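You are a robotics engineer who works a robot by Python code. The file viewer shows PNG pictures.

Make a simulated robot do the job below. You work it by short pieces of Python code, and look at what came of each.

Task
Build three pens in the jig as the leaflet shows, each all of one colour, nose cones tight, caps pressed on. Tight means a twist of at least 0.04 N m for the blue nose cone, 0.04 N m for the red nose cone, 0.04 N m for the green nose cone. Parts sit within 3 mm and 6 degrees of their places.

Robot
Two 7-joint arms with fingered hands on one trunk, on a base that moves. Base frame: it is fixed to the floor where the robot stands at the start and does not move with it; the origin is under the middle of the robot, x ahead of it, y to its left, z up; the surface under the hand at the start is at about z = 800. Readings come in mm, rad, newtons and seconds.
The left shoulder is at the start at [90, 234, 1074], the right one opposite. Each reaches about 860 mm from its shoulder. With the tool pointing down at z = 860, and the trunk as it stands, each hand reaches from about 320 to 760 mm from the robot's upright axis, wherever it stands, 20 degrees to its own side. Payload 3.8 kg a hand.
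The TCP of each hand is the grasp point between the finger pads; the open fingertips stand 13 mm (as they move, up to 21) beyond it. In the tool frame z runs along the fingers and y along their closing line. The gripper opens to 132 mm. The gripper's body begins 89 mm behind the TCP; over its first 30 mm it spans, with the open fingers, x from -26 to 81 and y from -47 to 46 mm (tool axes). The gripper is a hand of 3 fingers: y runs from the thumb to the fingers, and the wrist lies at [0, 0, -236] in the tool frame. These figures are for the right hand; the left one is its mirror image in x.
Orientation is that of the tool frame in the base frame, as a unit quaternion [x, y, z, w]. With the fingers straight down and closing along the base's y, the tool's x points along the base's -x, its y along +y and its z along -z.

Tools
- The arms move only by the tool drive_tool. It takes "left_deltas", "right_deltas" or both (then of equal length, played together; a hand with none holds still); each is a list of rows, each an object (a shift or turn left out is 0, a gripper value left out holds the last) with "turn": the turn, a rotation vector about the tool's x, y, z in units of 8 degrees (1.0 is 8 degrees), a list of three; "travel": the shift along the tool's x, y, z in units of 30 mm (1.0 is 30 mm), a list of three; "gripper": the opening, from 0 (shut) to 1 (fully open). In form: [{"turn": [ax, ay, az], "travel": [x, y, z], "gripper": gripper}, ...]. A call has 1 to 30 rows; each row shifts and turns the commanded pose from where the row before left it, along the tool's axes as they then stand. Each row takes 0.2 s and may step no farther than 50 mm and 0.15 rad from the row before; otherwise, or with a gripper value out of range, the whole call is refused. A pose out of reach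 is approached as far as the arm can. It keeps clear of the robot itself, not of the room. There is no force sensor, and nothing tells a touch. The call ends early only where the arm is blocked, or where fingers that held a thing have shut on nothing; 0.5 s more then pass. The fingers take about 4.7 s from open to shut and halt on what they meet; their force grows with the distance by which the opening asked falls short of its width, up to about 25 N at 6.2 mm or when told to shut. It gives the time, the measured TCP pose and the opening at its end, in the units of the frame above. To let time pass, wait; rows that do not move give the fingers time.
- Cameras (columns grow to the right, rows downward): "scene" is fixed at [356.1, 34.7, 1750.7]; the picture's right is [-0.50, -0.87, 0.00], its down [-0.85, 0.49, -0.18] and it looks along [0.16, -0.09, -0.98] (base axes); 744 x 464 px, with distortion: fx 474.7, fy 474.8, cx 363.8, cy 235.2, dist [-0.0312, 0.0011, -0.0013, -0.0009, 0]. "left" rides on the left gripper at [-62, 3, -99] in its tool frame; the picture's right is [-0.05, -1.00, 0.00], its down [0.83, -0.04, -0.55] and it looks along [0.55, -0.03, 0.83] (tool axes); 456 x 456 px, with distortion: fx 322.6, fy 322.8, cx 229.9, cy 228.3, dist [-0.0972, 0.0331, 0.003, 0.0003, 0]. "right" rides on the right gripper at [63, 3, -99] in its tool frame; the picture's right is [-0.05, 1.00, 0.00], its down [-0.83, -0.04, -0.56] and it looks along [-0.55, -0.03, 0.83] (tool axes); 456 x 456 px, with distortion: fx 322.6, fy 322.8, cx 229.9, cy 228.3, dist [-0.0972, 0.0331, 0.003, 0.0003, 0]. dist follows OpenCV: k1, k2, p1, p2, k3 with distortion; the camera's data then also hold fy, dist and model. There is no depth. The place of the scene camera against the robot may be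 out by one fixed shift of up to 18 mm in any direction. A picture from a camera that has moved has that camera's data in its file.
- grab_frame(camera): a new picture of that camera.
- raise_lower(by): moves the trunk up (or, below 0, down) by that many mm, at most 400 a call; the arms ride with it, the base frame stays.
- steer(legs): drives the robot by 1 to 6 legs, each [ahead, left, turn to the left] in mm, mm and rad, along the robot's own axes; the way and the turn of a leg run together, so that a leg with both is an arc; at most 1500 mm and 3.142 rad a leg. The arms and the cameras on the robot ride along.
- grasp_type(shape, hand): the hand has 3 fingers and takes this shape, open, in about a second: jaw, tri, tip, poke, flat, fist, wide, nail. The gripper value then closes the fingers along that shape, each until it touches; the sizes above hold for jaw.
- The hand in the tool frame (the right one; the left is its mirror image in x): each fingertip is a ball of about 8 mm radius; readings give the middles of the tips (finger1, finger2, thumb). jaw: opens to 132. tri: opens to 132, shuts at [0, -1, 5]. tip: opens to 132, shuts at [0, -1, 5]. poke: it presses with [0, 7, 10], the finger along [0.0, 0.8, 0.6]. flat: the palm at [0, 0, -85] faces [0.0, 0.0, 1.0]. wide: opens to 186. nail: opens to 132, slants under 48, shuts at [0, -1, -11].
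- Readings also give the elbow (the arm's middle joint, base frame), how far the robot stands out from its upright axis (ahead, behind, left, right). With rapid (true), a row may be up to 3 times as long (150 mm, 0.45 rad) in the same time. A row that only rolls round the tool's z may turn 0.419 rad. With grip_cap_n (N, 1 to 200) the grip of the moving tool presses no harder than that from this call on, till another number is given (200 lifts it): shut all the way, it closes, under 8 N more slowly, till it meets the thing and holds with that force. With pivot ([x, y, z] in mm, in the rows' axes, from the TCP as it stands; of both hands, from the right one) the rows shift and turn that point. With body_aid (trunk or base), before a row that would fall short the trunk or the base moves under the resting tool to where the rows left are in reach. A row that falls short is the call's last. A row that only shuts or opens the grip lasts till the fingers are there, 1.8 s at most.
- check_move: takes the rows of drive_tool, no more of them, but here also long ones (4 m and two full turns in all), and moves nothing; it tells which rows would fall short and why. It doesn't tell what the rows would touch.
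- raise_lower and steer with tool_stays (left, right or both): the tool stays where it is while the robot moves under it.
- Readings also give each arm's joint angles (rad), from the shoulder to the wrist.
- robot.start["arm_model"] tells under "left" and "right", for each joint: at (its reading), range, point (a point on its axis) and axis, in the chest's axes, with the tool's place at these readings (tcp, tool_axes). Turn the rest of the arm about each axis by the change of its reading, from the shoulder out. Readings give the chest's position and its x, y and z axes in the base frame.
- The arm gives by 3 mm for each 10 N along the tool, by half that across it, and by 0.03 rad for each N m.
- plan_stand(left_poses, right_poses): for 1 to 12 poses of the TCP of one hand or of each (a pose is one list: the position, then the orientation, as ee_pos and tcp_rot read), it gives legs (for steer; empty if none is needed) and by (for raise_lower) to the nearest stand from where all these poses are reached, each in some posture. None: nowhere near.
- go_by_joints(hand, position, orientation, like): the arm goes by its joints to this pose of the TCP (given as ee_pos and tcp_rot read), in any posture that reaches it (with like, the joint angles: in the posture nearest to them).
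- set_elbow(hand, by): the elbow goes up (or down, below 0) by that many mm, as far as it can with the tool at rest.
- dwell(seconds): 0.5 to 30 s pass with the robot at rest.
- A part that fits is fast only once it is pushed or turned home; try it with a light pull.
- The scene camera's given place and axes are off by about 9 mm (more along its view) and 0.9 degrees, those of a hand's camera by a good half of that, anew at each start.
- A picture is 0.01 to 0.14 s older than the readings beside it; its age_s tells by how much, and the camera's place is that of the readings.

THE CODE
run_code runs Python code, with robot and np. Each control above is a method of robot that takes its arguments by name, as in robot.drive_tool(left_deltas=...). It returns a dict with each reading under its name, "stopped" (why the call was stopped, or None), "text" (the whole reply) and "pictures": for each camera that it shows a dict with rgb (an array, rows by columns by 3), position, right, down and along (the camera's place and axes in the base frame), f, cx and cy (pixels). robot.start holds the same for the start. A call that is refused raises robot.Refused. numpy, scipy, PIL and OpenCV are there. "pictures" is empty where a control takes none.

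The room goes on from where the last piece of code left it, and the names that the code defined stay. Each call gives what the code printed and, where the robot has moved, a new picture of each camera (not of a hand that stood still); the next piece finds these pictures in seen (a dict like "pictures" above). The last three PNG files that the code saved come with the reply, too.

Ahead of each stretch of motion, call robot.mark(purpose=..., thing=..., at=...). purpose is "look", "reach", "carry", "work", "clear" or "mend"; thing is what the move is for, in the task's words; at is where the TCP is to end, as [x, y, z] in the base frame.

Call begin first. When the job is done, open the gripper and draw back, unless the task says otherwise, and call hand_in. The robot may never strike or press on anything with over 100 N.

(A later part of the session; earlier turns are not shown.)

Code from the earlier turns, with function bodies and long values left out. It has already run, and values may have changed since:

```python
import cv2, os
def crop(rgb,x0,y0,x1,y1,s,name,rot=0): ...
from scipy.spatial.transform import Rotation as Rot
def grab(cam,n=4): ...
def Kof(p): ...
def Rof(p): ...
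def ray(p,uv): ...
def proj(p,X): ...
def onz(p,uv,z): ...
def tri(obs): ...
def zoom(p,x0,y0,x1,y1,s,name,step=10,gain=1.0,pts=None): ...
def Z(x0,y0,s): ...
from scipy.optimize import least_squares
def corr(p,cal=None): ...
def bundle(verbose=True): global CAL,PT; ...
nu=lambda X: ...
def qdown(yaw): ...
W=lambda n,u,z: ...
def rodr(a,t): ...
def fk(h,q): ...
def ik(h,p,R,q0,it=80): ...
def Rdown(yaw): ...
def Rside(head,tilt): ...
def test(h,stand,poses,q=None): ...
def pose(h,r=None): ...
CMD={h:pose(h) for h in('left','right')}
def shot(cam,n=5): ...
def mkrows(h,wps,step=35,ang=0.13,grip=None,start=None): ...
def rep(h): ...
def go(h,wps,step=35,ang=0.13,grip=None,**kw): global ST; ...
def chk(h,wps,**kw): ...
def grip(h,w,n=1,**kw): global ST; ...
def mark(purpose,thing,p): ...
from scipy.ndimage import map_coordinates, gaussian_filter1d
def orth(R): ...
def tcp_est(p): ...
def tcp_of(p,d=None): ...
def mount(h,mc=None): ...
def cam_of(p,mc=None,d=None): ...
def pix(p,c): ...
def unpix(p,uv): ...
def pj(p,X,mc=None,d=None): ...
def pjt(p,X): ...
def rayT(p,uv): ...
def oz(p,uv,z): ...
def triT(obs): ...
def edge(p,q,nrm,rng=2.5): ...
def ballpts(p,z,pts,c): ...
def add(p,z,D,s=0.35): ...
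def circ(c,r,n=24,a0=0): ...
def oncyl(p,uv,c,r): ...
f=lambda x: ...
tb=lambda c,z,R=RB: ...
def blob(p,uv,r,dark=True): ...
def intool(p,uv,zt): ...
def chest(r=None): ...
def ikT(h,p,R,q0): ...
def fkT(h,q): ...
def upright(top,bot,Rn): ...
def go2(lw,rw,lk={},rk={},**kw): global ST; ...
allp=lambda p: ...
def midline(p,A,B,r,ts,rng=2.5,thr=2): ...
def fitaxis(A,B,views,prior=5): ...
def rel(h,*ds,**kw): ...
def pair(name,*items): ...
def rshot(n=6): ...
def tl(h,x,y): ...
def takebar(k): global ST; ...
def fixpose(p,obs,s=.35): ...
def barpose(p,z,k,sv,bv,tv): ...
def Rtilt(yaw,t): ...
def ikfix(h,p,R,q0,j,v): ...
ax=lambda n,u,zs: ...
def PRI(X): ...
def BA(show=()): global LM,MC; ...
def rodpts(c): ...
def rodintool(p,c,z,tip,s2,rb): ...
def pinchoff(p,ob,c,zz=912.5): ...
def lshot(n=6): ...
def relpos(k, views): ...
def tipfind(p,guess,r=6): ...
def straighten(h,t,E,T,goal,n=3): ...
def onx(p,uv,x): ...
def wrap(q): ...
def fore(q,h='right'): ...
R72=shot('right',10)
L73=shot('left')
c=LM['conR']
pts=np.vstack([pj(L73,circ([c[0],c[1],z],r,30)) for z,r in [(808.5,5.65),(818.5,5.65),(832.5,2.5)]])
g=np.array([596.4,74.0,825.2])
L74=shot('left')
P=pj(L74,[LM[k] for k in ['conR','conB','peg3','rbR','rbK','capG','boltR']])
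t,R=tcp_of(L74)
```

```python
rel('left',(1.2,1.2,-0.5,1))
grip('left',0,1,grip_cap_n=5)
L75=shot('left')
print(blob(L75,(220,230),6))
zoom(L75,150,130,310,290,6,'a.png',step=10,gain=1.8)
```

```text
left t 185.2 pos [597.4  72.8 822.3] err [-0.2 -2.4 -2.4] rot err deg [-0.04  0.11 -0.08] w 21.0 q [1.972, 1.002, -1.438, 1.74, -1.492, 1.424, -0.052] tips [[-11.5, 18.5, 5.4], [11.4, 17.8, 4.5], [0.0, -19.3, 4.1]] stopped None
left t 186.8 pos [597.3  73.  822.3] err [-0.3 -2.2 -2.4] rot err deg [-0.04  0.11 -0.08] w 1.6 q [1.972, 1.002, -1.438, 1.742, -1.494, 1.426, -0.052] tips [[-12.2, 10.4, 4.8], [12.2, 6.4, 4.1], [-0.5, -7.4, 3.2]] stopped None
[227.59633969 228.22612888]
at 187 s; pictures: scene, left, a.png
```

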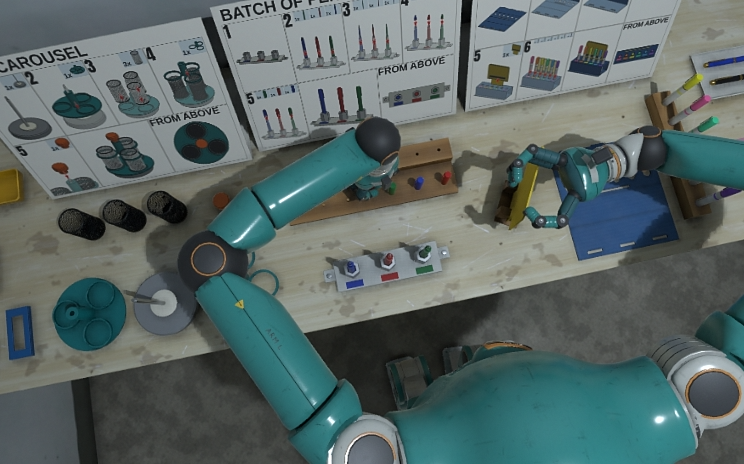

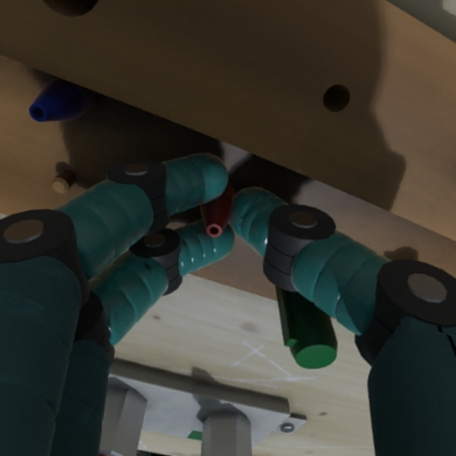

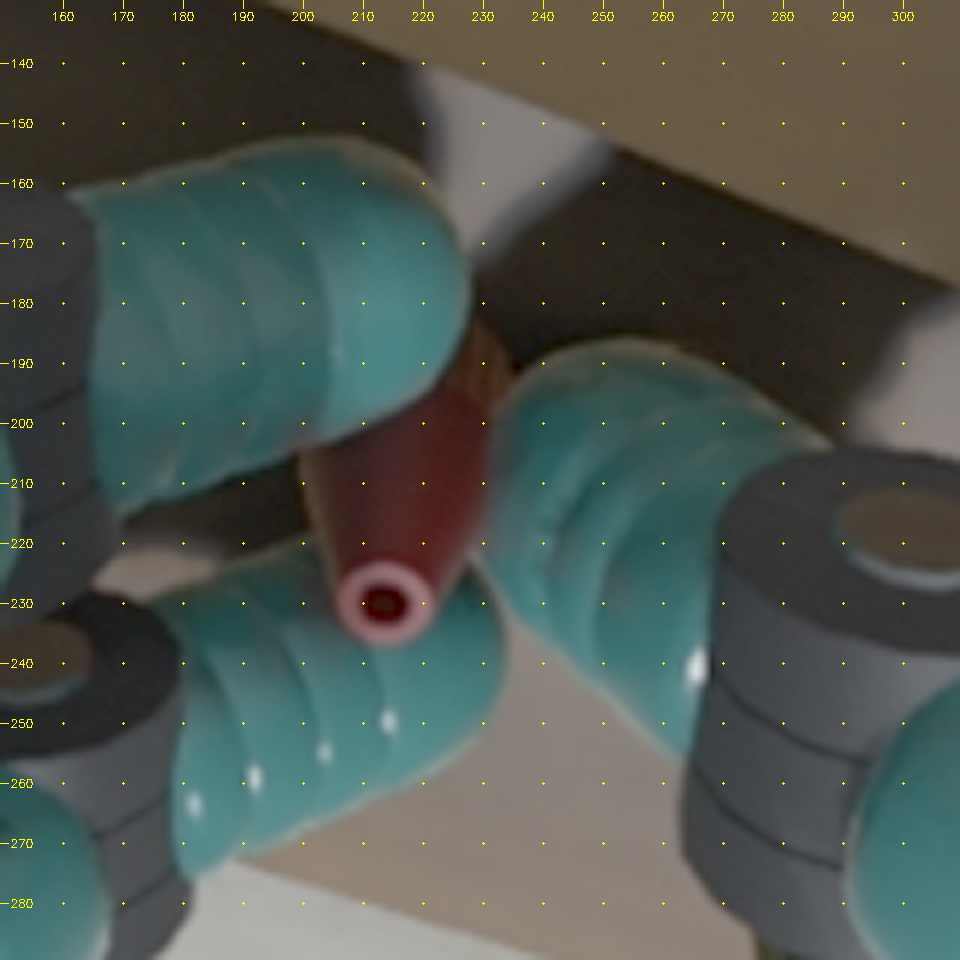

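```python
RS=Rdown(155)
goal=LM['topR']-RS@np.array([-0.5,5.3,0]);goal[2]=968
mark('carry','red nose cone',goal)
rel('left',(0,0,8,1),(0,0,28,2))
L76=shot('left')
u=blob(L76,(213.5,230),6);print(u,blob(L75,(213.5,230),6),intool(L76,u,-10))
zoom(L76,170,160,270,260,9,'a.png',step=10,gain=1.8)
```

```text
left t 187.8 pos [596.5  75.1 858.7] err [-1.1 -0.1 -2. ] rot err deg [-0.04  0.11 -0.08] w 2.0 q [2.037, 1.021, -1.426, 1.74, -1.431, 1.471, -0.061] tips [[-12.2, 10.4, 4.8], [12.2, 6.4, 4.1], [-0.5, -7.4, 3.2]] stopped None
[212.36095181 229.73234614] [213.44721091 230.10983403] [ -1.94103159   5.5330741  -10.        ]
at 188 s; pictures: scene, right, left, a.png
```

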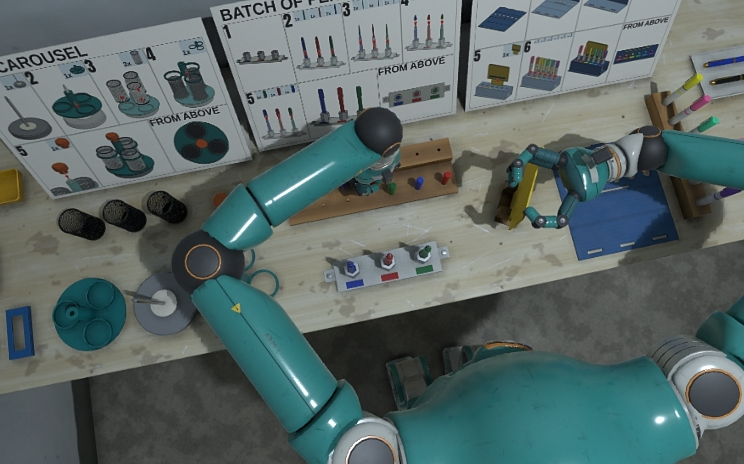

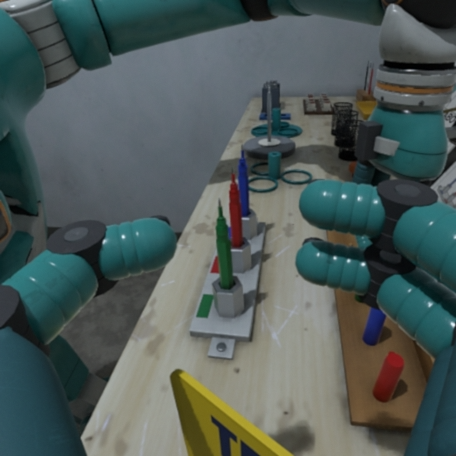

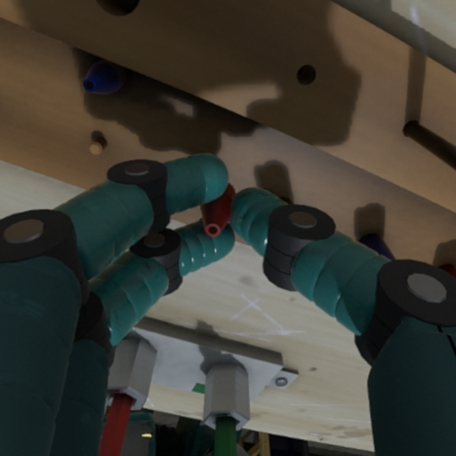

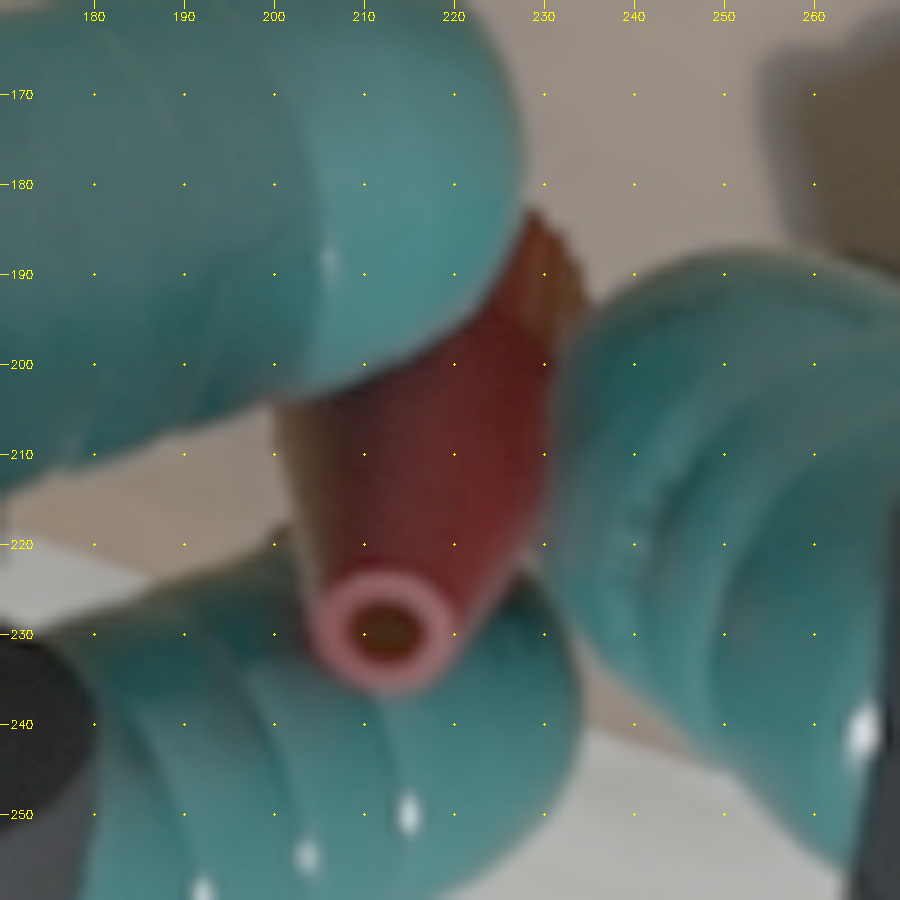

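```python
goal[2]=969
wps=[((592,76,905),Rdown(42),{'n':3}),((560,79,952),Rdown(74),{'n':4}),((505,83,975),Rdown(114),{'n':5}),(goal,RS,{'n':5})]
chk('left',wps)
go('left',wps)
RREF=R72;tcp_of(R72)
L77=shot('left');R77=rshot()
print(blob(L77,(213,230),6))
pl=pj(L77,[LM['topR'],LM['topR']+[0,0,21],LM['sockR']]);pr=pj(R77,[LM['topG'],LM['topR'],LM['topB'],LM['topR']+[0,0,21]])
pair('a.png',(L77,170,110,270,250,6,{'gain':1.6,'pts':pl}),(R77,195,90,275,230,6,{'gain':1.6,'pts':pr}))
```

```text
17 every row is in reach
left fingertips at the last pose, as now bent (base frame): [[431.0, -61.0, 963.0], [451.0, -75.0, 964.0], [452.0, -57.0, 965.0]]
left t 191.6 pos [444.   85.6 967. ] err [ 1.5  0.2 -2. ] rot err deg [0.   0.   0.23] w 1.0 q [2.438, 1.274, -1.497, 2.262, -1.103, 1.466, 2.609] tips [[-12.2, 10.4, 4.8], [12.3, 6.4, 4.7], [-0.5, -7.4, 3.2]] stopped None
[209.39322336 230.89389211]
at 192 s; pictures: scene, right, left, a.png
```

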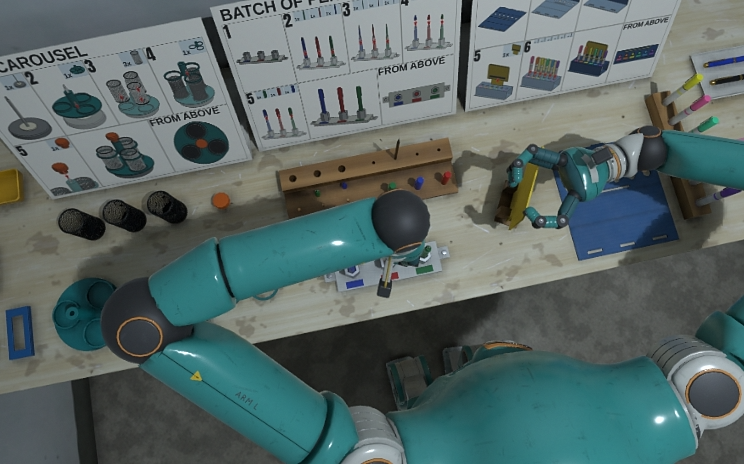

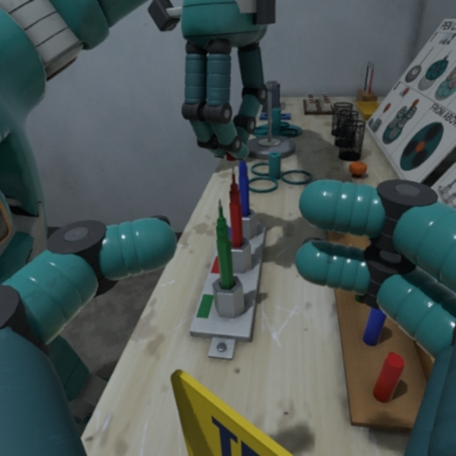

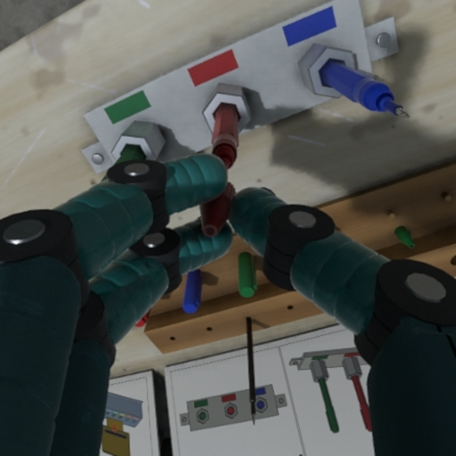

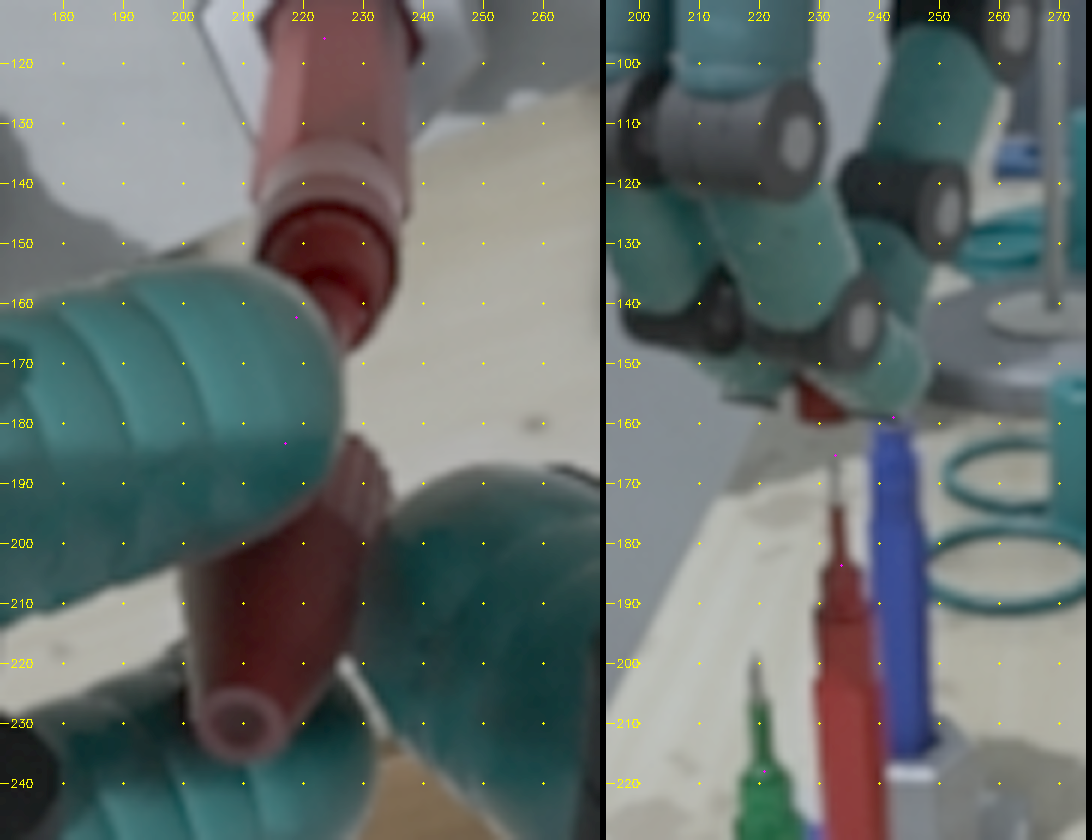

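```python
P=pj(L77,[LM[k] for k in ['boltL','boltR','lr1','lr2','lr3','lr4','lb1','lb2','lb3','lb4','lg1','lg2','lg3','lg4']]);print(P.round(1))
zoom(L77,80,0,420,180,3,'a.png',step=20,gain=1.3,pts=P)
pair('b.png',(L77,195,125,250,245,8,{'gain':2.2}),(R77,215,140,255,200,16,{'gain':1.6}))
```

```text
[[379.6  40.9]
 [ 94.2 158.3]
 [235.8  67.7]
 [192.2  86.2]
 [184.3  69.3]
 [229.   49.7]
 [333.2  27.3]
 [285.2  46.8]
 [279.5  27.8]
 [329.1   7.3]
 [147.9 106.1]
 [110.2 123.3]
 [101.  108.6]
 [139.5  90.4]]
at 192 s; pictures: a.png, b.png
```

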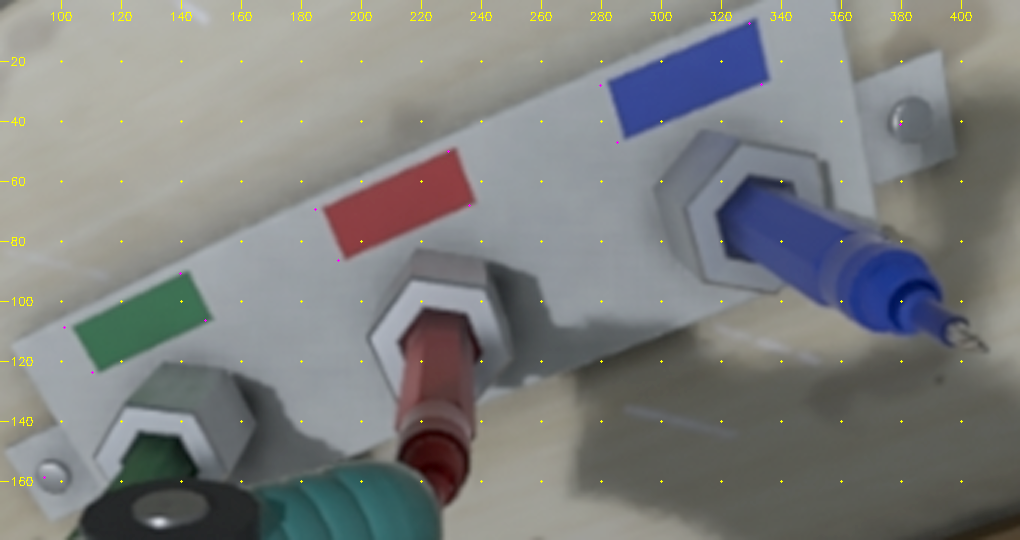

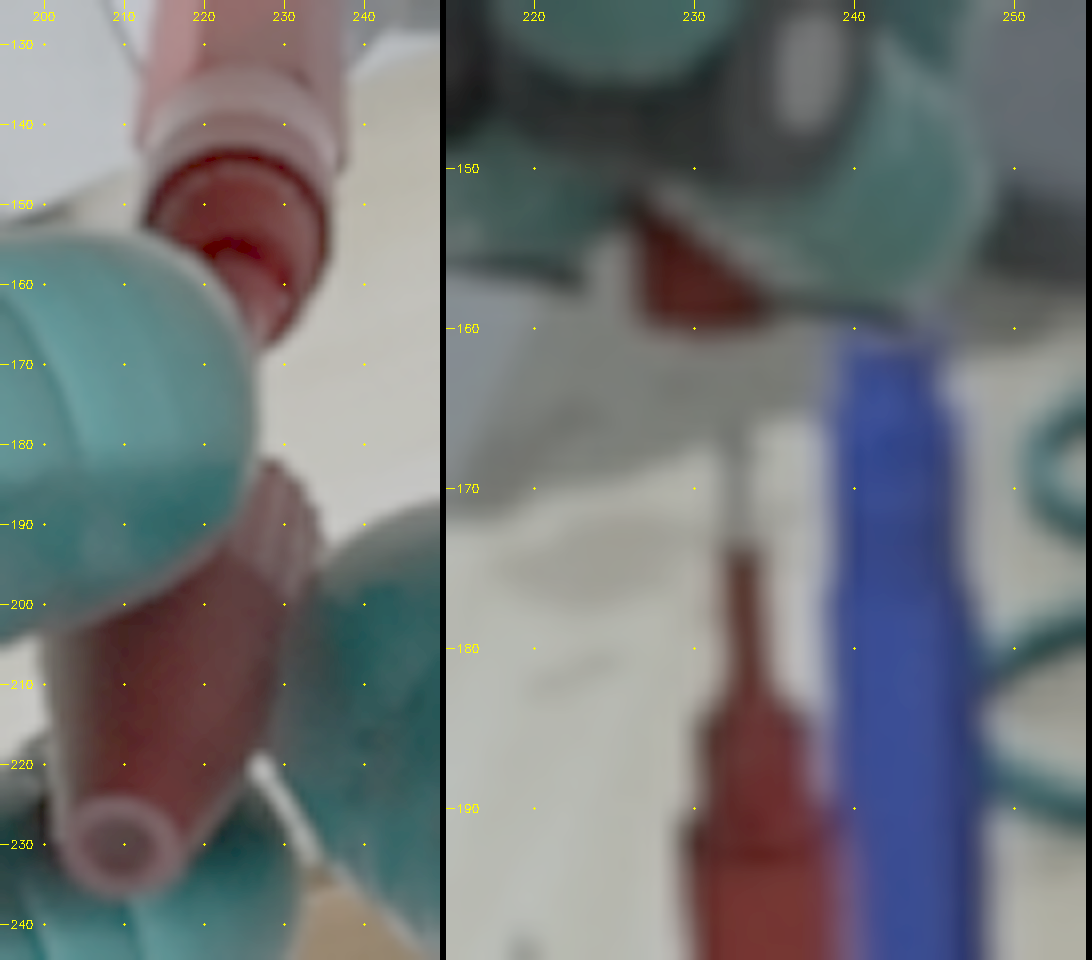

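```python
def corners(p,keys,off=(0,0),win=3):
    g=p['rgb'].min(2).astype(np.float32);P=(pj(p,[LM[k] for k in keys])+off).astype(np.float32)
    Q=cv2.cornerSubPix(g,P.copy().reshape(-1,1,2),(win,win),(-1,-1),(3,40,1e-3)).reshape(-1,2)
    return [(k,q.astype(float)) for k,q in zip(keys,Q)]
def basis(a):
    a=a/np.linalg.norm(a);x=np.cross([0,1.,0],a);x/=np.linalg.norm(x);return x,np.cross(a,x),a
PROF=[(0,5.6),(13,5.6),(24,2.5)]
def ring(B,a,h,r,n=48):
    x,y,a=basis(a);t=np.arange(n)*2*np.pi/n;return B+h*a+r*(np.cos(t)[:,None]*x+np.sin(t)[:,None]*y)
from scipy.spatial import ConvexHull
def sil(p,B,a,prof=PROF):
    Q=pj(p,np.vstack([ring(B,a,h,r) for h,r in prof]));return Q,ConvexHull(Q)
def sdist(p,B,a,uv,prof=PROF):
    Q,H=sil(p,B,a,prof);return (np.atleast_2d(uv)@H.equations[:,:2].T+H.equations[:,2]).max(1)
def fitcone(B0,tops,sils,prof=PROF,a0=(0,0),sB=3,sa=.2):
    def f(x):
        B=x[:3];a=np.r_[x[3:],1.];a/=np.linalg.norm(a)
        r=[(pj(p,B+prof[-1][0]*a)[0]-uv)/.3 for p,uv in tops]+[sdist(p,B,a,uv,prof)/.5 for p,uv in sils]+[(B-B0)/sB,(x[3:]-a0)/sa]
        return np.concatenate(r)
    r=least_squares(f,np.r_[B0,a0],x_scale=[1,1,1,.05,.05],diff_step=None);B=r.x[:3];a=np.r_[r.x[3:],1.];a/=np.linalg.norm(a)
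    sd=np.sqrt(np.diag(np.linalg.inv(r.jac.T@r.jac)))
    print('B',B.round(2),'lean deg',np.degrees(a[:2]).round(1),'sd',sd[:3].round(2),np.degrees(sd[3:]).round(1),'res',np.abs(r.fun).max().round(2));return B,a
def outl(p,B,a,prof=PROF):
    Q,H=sil(p,B,a,prof);V=Q[H.vertices];out=[]
    for i in range(len(V)):
        n=max(1,int(np.linalg.norm(V[i]-V[i-1])/1.5));out+=list(np.linspace(V[i-1],V[i],n,endpoint=False))
    return np.array(out)
ob=corners(L77,['lr1','lr2','lr3','lr4','lb1','lb2','lb3','lg1','lg2','lg3'],(2.5,-.8))
fixpose(L77,ob+[(LM['topR']-[0,0,10],(224,153.6))],.6)
t,R=tcp_of(L77);print(t)
zl=Z(195,125,8);zr=lambda X,Y:Z(215,140,16)(X-446,Y)
B,a=fitcone(t+R@[-1,3,13.8],[(L77,(209.5,230.5))],[(L77,[zl(280,462),zl(305,485),zl(322,525),zl(43,680),zl(50,760),zl(235,790)]),(R77,[zr(636,250),zr(638,300),zr(700,337),zr(740,333)])])
print('tool',R.T@(B-t),R.T@a)
sh=pj(L77,circ(LM['topR']-[0,0,10],5.6,30))
pair('b.png',(L77,195,125,250,245,8,{'gain':2.2,'pts':np.vstack([outl(L77,B,a),sh])}),(R77,215,140,255,200,16,{'gain':1.6,'pts':np.vstack([outl(R77,B,a),outl(R77,LM['topR'],np.array([0,0,1.]),[(0,4),(-10,4)]),outl(R77,LM['topR'],np.array([0,0,1.]),[(-20,5.7),(-10,5.7)])])}))
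```

```text
pose fix [-0.34 -1.77 -0.17] res px 0.73
[442.37595263  83.57362817 966.983883  ]
B [439.72  80.46 951.57] lean deg [-1.5 -5.7] sd [0.26 0.13 0.32] [0.7 0.4] res 3.38
tool [-1.11188721  3.93959523 15.4175963 ] [ 0.01950152  0.10200795 -0.99459241]
at 192 s; pictures: b.png
```

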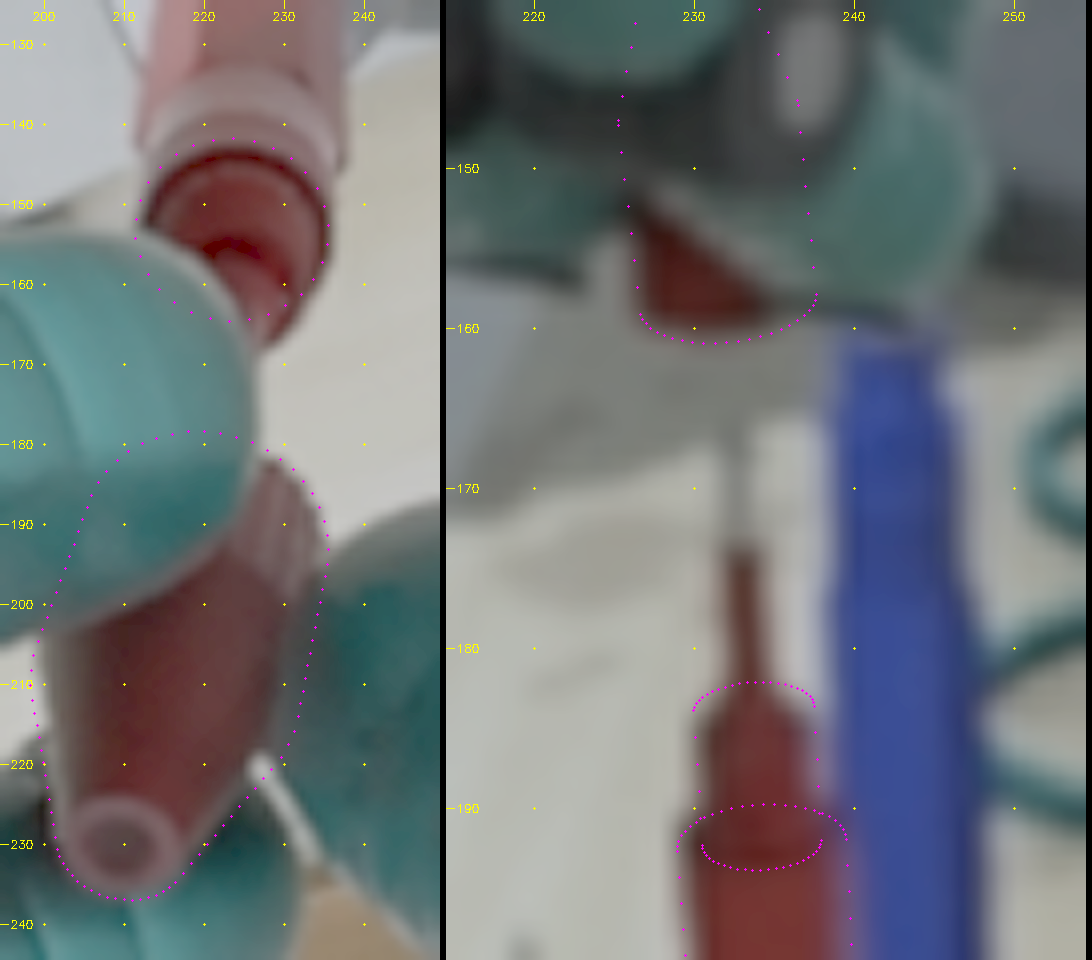

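```python
PROF[:]=[(0,5.5),(11,5.5),(24,2.45)]
B,a=fitcone(t+R@[-1,3,13.8],[(L77,(209.5,230.5))],[(L77,[zl(280,462),zl(305,485),zl(322,525),zl(43,680),zl(50,760),zl(235,790)]),(R77,[zr(636,250),zr(638,300),zr(700,337),zr(740,333)])])
def level(h,t,B,a,goal,n):
    v=np.cross(a,[0,0,1.]);Q=Rot.from_rotvec(v/np.linalg.norm(v)*np.arcsin(np.linalg.norm(v))).as_matrix();tn=goal+Q@(t-B)
    return (CMD[h][0]+tn-t,Q@CMD[h][1],{'n':n})
a2=a+R@[0,.012,0];a2/=np.linalg.norm(a2)
w=level('left',t,B,a2,np.r_[LM['topR'][:2],946],2)
go('left',[w,(w[0]+[0,0,-19.5],None,{'n':2})])
L78=shot('left',3);R78=rshot(3)
up=np.array([0,0,1.])
def barl(p,k): return np.vstack([outl(p,LM[k],up,[(0,3.9),(-10,3.9)]),outl(p,LM[k],up,[(-20,5.5),(-10,5.5)])])
pair('b.png',(L78,190,130,250,250,8,{'gain':2.2}),(R78,215,150,255,210,16,{'gain':1.6}))
```

```text
B [439.54  80.5  951.83] lean deg [-1.4 -5.8] sd [0.26 0.13 0.32] [0.7 0.4] res 0.93
left t 192.8 pos [443.   85.  940.8] err [-0.1 -2.4 -2.3] rot err deg [0.13 0.2  0.13] w 1.0 q [2.34, 1.347, -1.496, 2.299, -1.136, 1.351, 2.552] tips [[-12.2, 10.4, 4.8], [12.3, 6.4, 4.7], [-0.5, -7.4, 3.2]] stopped None
at 193 s; pictures: scene, right, left, b.png
```

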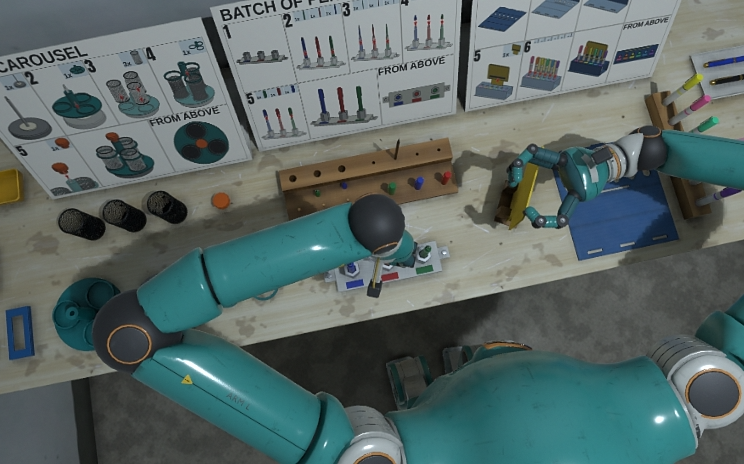

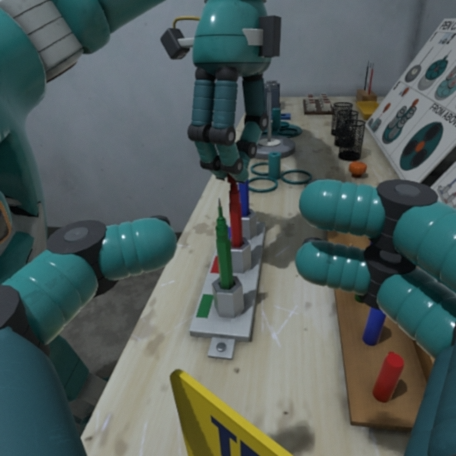

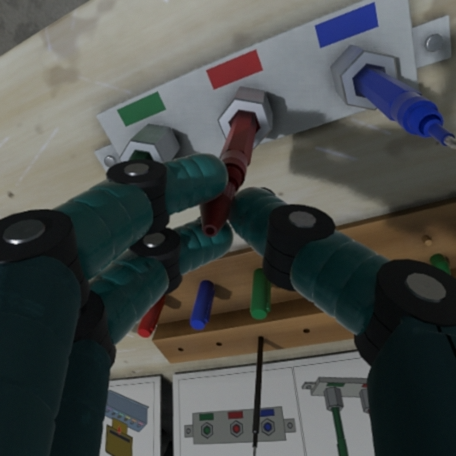

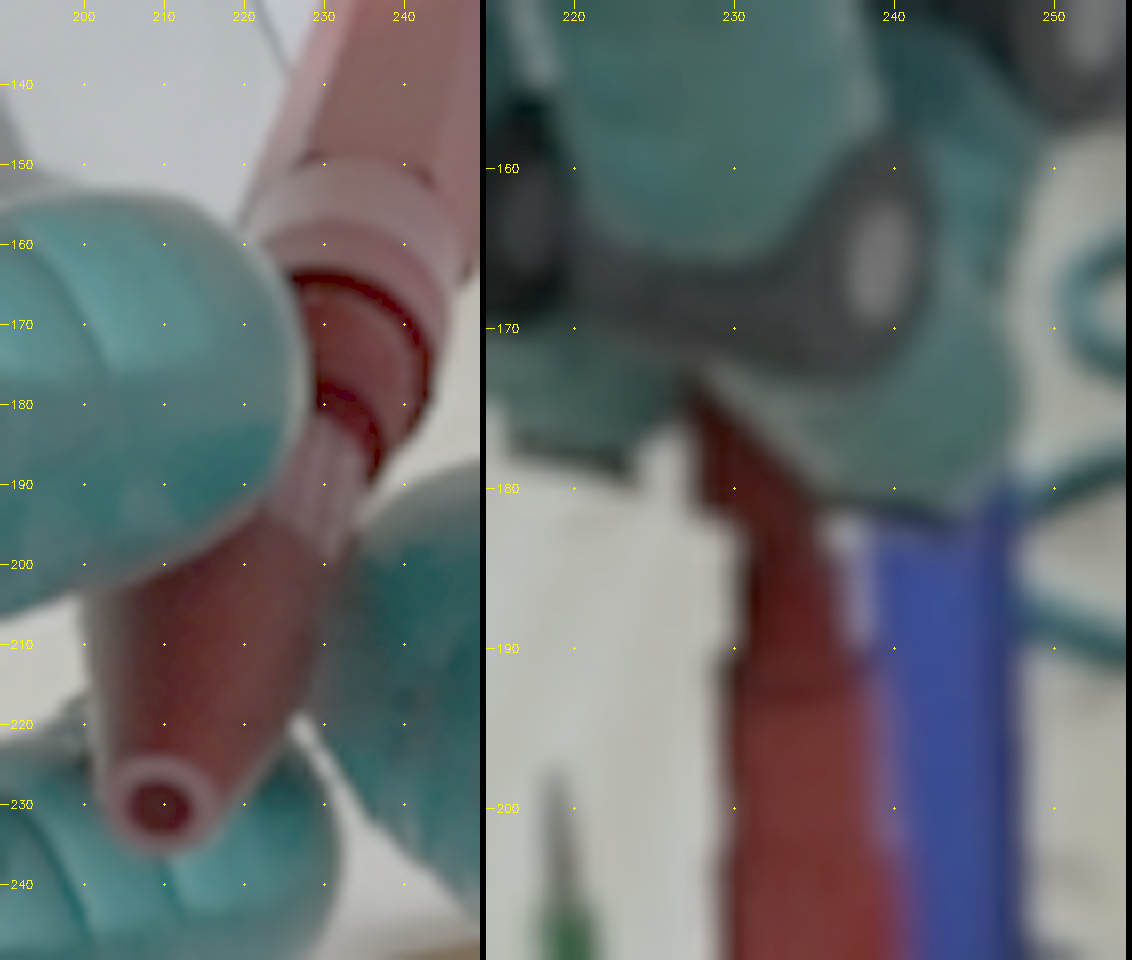

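```python
zl=Z(190,130,8);zr=lambda X,Y:Z(215,150,16)(X-486,Y)
def fixring(p,obs,c,r,uv,s=.6):
    X=np.array([LM[k] if isinstance(k,str) else k for k,u in obs]);U=np.array([o[1] for o in obs])
    def f(d):
        p['d']=d;return np.r_[d/([1.]*3+[.002]*3),((pj(p,X)-U)/s).ravel(),sdist(p,np.array(c,float),up,uv,[(0,r)])/.25]
    q=least_squares(f,np.zeros(6),x_scale=[1]*3+[.002]*3);p['d']=q.x;print('pose fix',q.x[:3].round(2),'res',np.abs(q.fun[6:]).max().round(2))
def autolab(p,keys):
    best=None
    g=p['rgb'].astype(float);sat=(g.max(2)-g.min(2))/(g.max(2)+10);sat=cv2.GaussianBlur(sat,(0,0),.7)
    out=[];ins=[]
    for c in set(k[:2] for k in keys):
        C=np.array([LM[c+str(i)] for i in (1,2,3,4)]);m=C.mean(0)
        for i in range(4):
            for s in np.linspace(.1,.9,5):
                X=C[i]*s+C[i-1]*(1-s);d=(C[i]+C[i-1])/2-m;d/=np.linalg.norm(d);out.append(X+d);ins.append(X-d)
    O=pj(p,out);I=pj(p,ins)
    for dx in np.arange(-6,6.1,.5):
        for dy in np.arange(-6,6.1,.5):
            v=(map_coordinates(sat,[I[:,1]+dy,I[:,0]+dx],order=1)-map_coordinates(sat,[O[:,1]+dy,O[:,0]+dx],order=1)).sum()
            if best is None or v>best[0]: best=(v,dx,dy)
    ob=corners(p,keys,best[1:]);P=pj(p,[LM[k] for k in keys])+best[1:]
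    return [o for o,q in zip(ob,P) if np.linalg.norm(o[1]-q)<1.5]
ob=autolab(L78,['lr1','lr2','lr3','lr4','lb1','lb2','lb3','lg1','lg2','lg3']);print(len(ob))
fixring(L78,ob,LM['topR']-[0,0,10],5.3,[zl(300,271),zl(340,272),zl(390,292),zl(422,328),zl(435,375),zl(425,420)])
t,R=tcp_of(L78);print(t)
B,a=fitcone(t+R@[-1,3.9,15.1],[(L78,blob(L78,(209.5,230.5),6))],[(L78,[zl(325,413),zl(350,435),zl(366,470),zl(80,610),zl(90,740),zl(275,745)]),(R78,[zr(693,430),zr(694,490),zr(725,521)])])
print('tool',R.T@(B-t),R.T@a)
pair('b.png',(L78,190,130,250,250,8,{'gain':2.2,'pts':np.vstack([outl(L78,B,a),barl(L78,'topR')])}),(R78,215,150,255,210,16,{'gain':1.6,'pts':np.vstack([outl(R78,B,a),barl(R78,'topR')])}))
```

```text
10
pose fix [ 0.07 -1.84  0.55] res 1.79
[442.4096583   83.33184712 941.12786814]
B [438.61  79.25 927.2 ] lean deg [ 0.6 -0.4] sd [0.28 0.19 0.48] [0.8 0.4] res 1.86
tool [-2.00992026  3.72842892 14.39415944] [ 0.03161093  0.11335666 -0.99305137]
at 193 s; pictures: b.png
```

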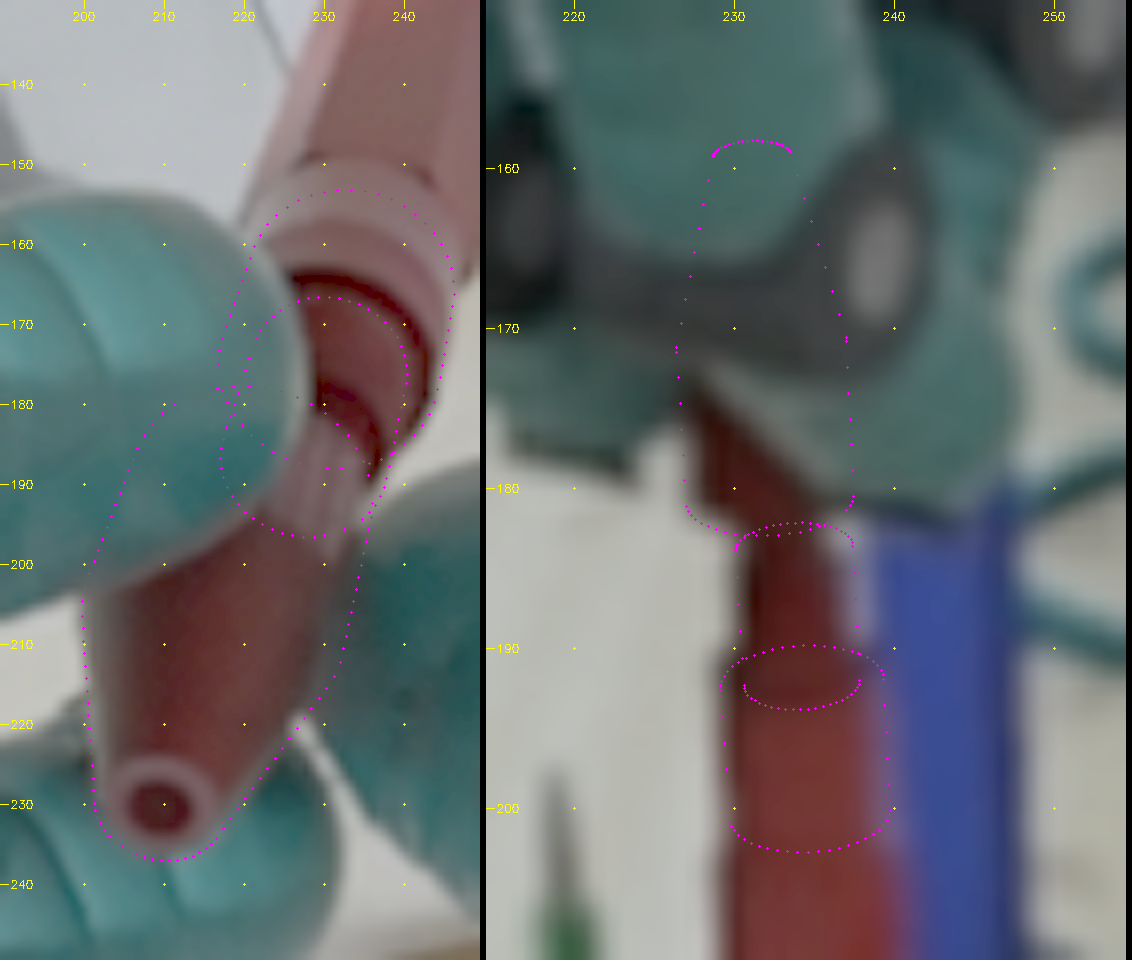

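```python
rel('left',(0.7,1.2,-1.5,1),(0,0,-6,2))
L79=shot('left',3);R79=rshot(3)
pair('b.png',(L79,190,130,250,250,8,{'gain':2.2}),(R79,215,150,255,210,16,{'gain':1.6}))
```

```text
left t 193.9 pos [443.7  88.3 935.9] err [-0.1 -0.3  0.3] rot err deg [0.13 0.09 0.14] w 1.0 q [2.325, 1.354, -1.501, 2.304, -1.155, 1.342, 2.546] tips [[-12.2, 10.4, 4.8], [12.3, 6.4, 4.7], [-0.5, -7.4, 3.2]] stopped None
at 194 s; pictures: scene, right, left, b.png
```

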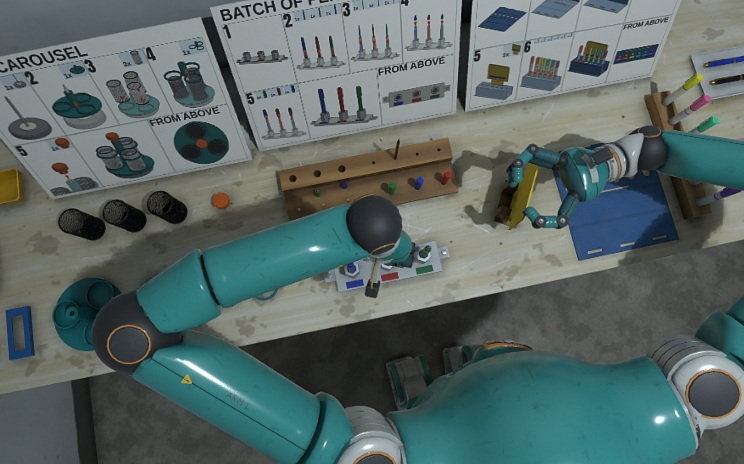

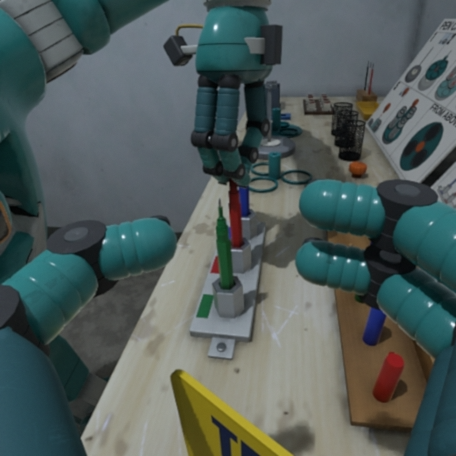

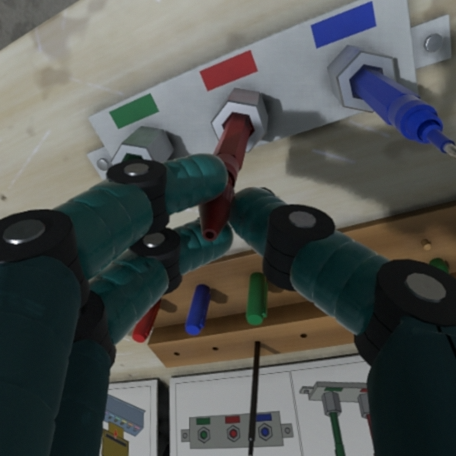

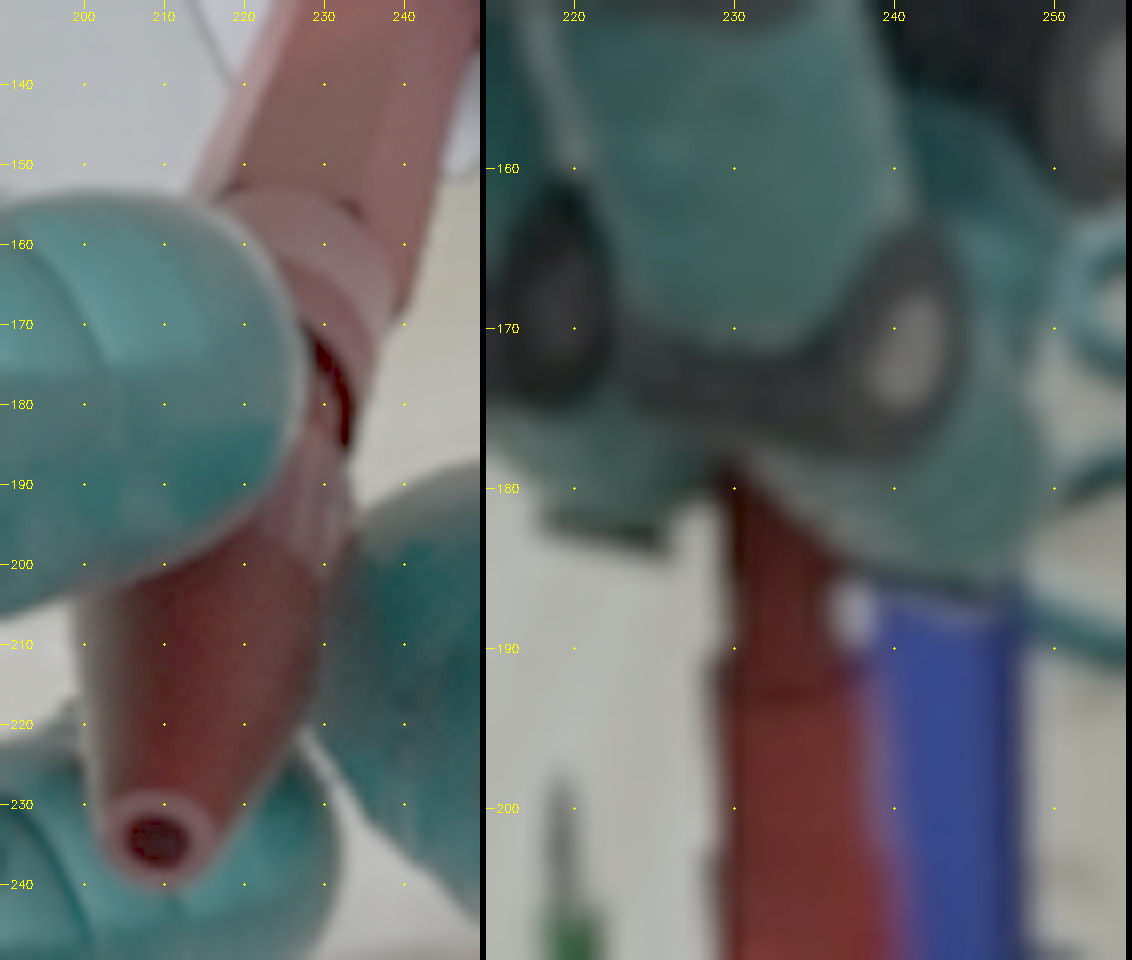

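```python
ob=autolab(L79,['lr1','lr2','lr3','lr4','lb1','lb2','lb3','lg1','lg2','lg3']);print(len(ob))
fixring(L79,ob,LM['topR']-[0,0,10],5.3,[zl(312,325),zl(338,358),zl(353,400),zl(348,440)])
t,R=tcp_of(L79);print(t)
B,a=fitcone(t+R@[-1,3.9,14],[(L79,blob(L79,(209.5,234.5),6))],[(L79,[zl(320,428),zl(338,460),zl(350,500),zl(72,610),zl(80,720),zl(275,770)]),(R79,[zr(716,490),zr(718,520)])])
print('tool',R.T@(B-t),R.T@a)
pair('b.png',(L79,190,130,250,250,8,{'gain':2.2,'pts':np.vstack([outl(L79,B,a),barl(L79,'topR')])}),(R79,215,150,255,210,16,{'gain':1.6,'pts':np.vstack([outl(R79,B,a),barl(R79,'topR')])}))
pair('a.png',(R77,220,170,250,250,12,{'gain':1.6}),(R78,220,170,250,250,12,{'gain':1.6}),(R79,220,170,250,250,12,{'gain':1.6}))
```

```text
10
pose fix [ 0.98 -1.81  0.34] res 1.27
[444.28773917  86.3260074  935.71529596]
B [440.05  81.42 922.21] lean deg [4.6 0.4] sd [0.3  0.27 0.86] [1.2 0.5] res 0.63
tool [-2.0150039   4.66840308 14.0871231 ] [ 0.08730217  0.07343164 -0.99347175]
at 194 s; pictures: b.png, a.png
```

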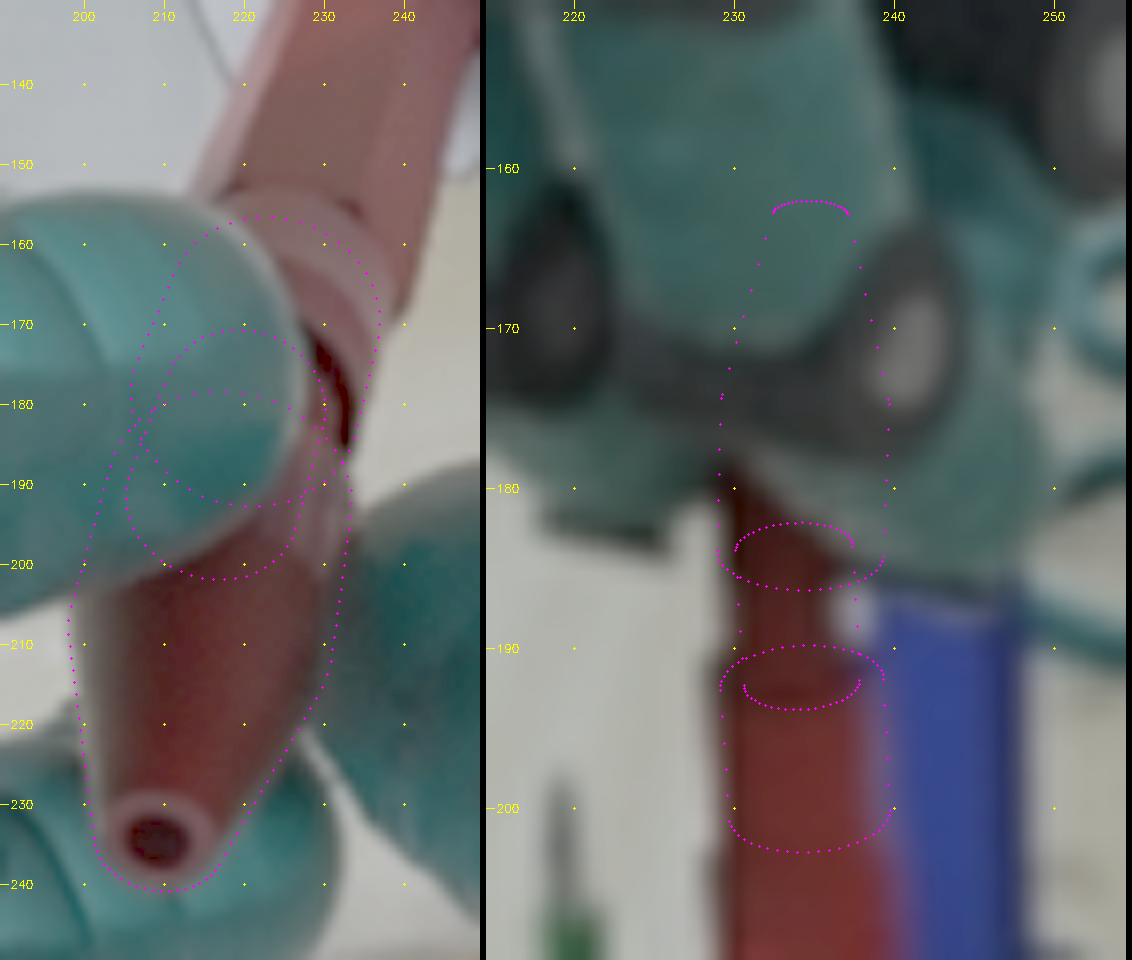

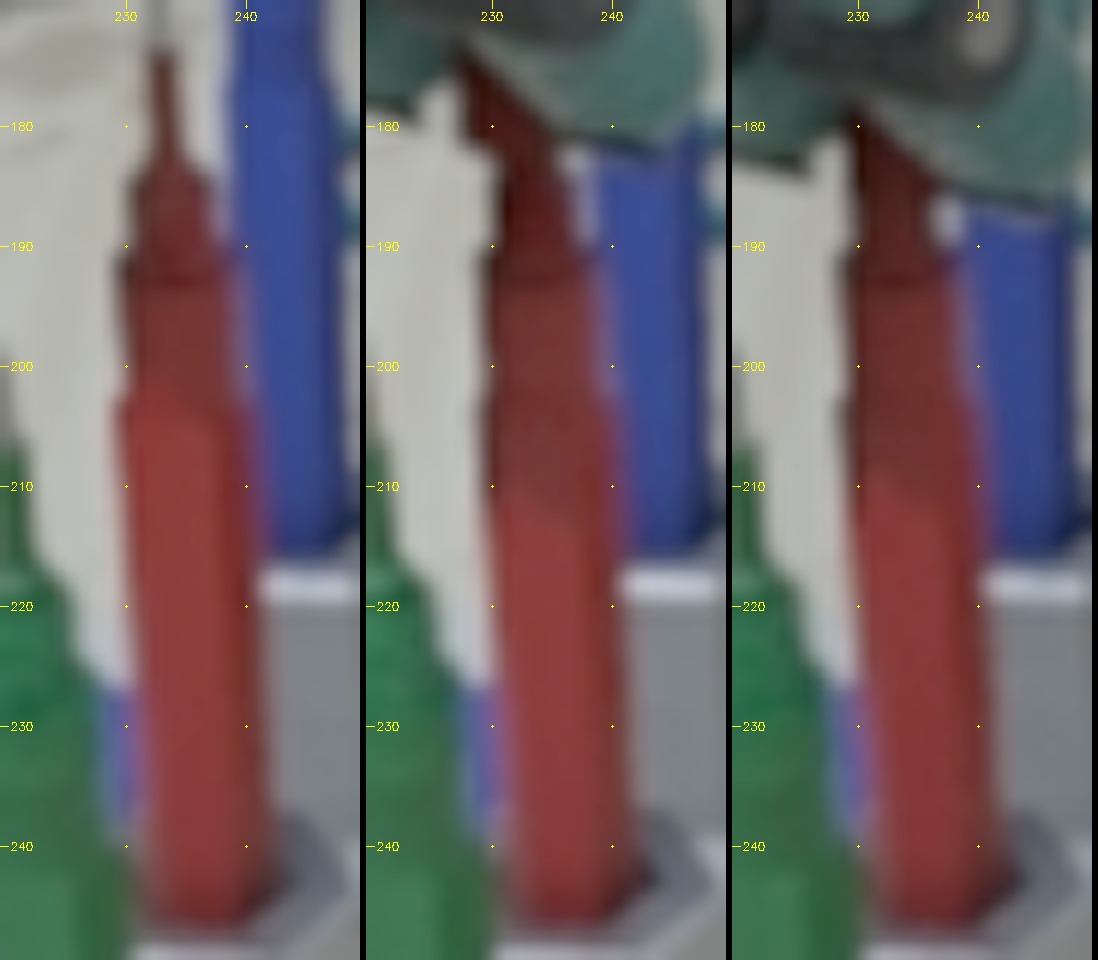

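```python
rel('left',(-1.3,-1.2,0.6,2))
L80=shot('left',3);R80=rshot(3)
ob=autolab(L80,['lr1','lr2','lr3','lr4','lb1','lb2','lb3','lg1','lg2','lg3']);fixpose(L80,ob);print(tcp_of(L80)[0],blob(L80,(209.5,234.5),6))
pair('b.png',(L80,190,130,250,250,8,{'gain':2.2}),(R80,215,150,255,210,16,{'gain':1.6}))
```

```text
left t 194.8 pos [443.2  86.1 934.2] err [ 0.7 -1.3 -2. ] rot err deg [0.02 0.21 0.24] w 1.4 q [2.327, 1.351, -1.499, 2.307, -1.154, 1.342, 2.553] tips [[-12.2, 10.4, 4.8], [12.0, 5.8, 4.1], [-0.5, -7.4, 3.2]] stopped None
pose fix [ 0.05 -0.36  1.02] res px 0.42
[442.4746869   85.2361866  935.37660479] [208.4220185  234.28920281]
at 195 s; pictures: scene, b.png
```

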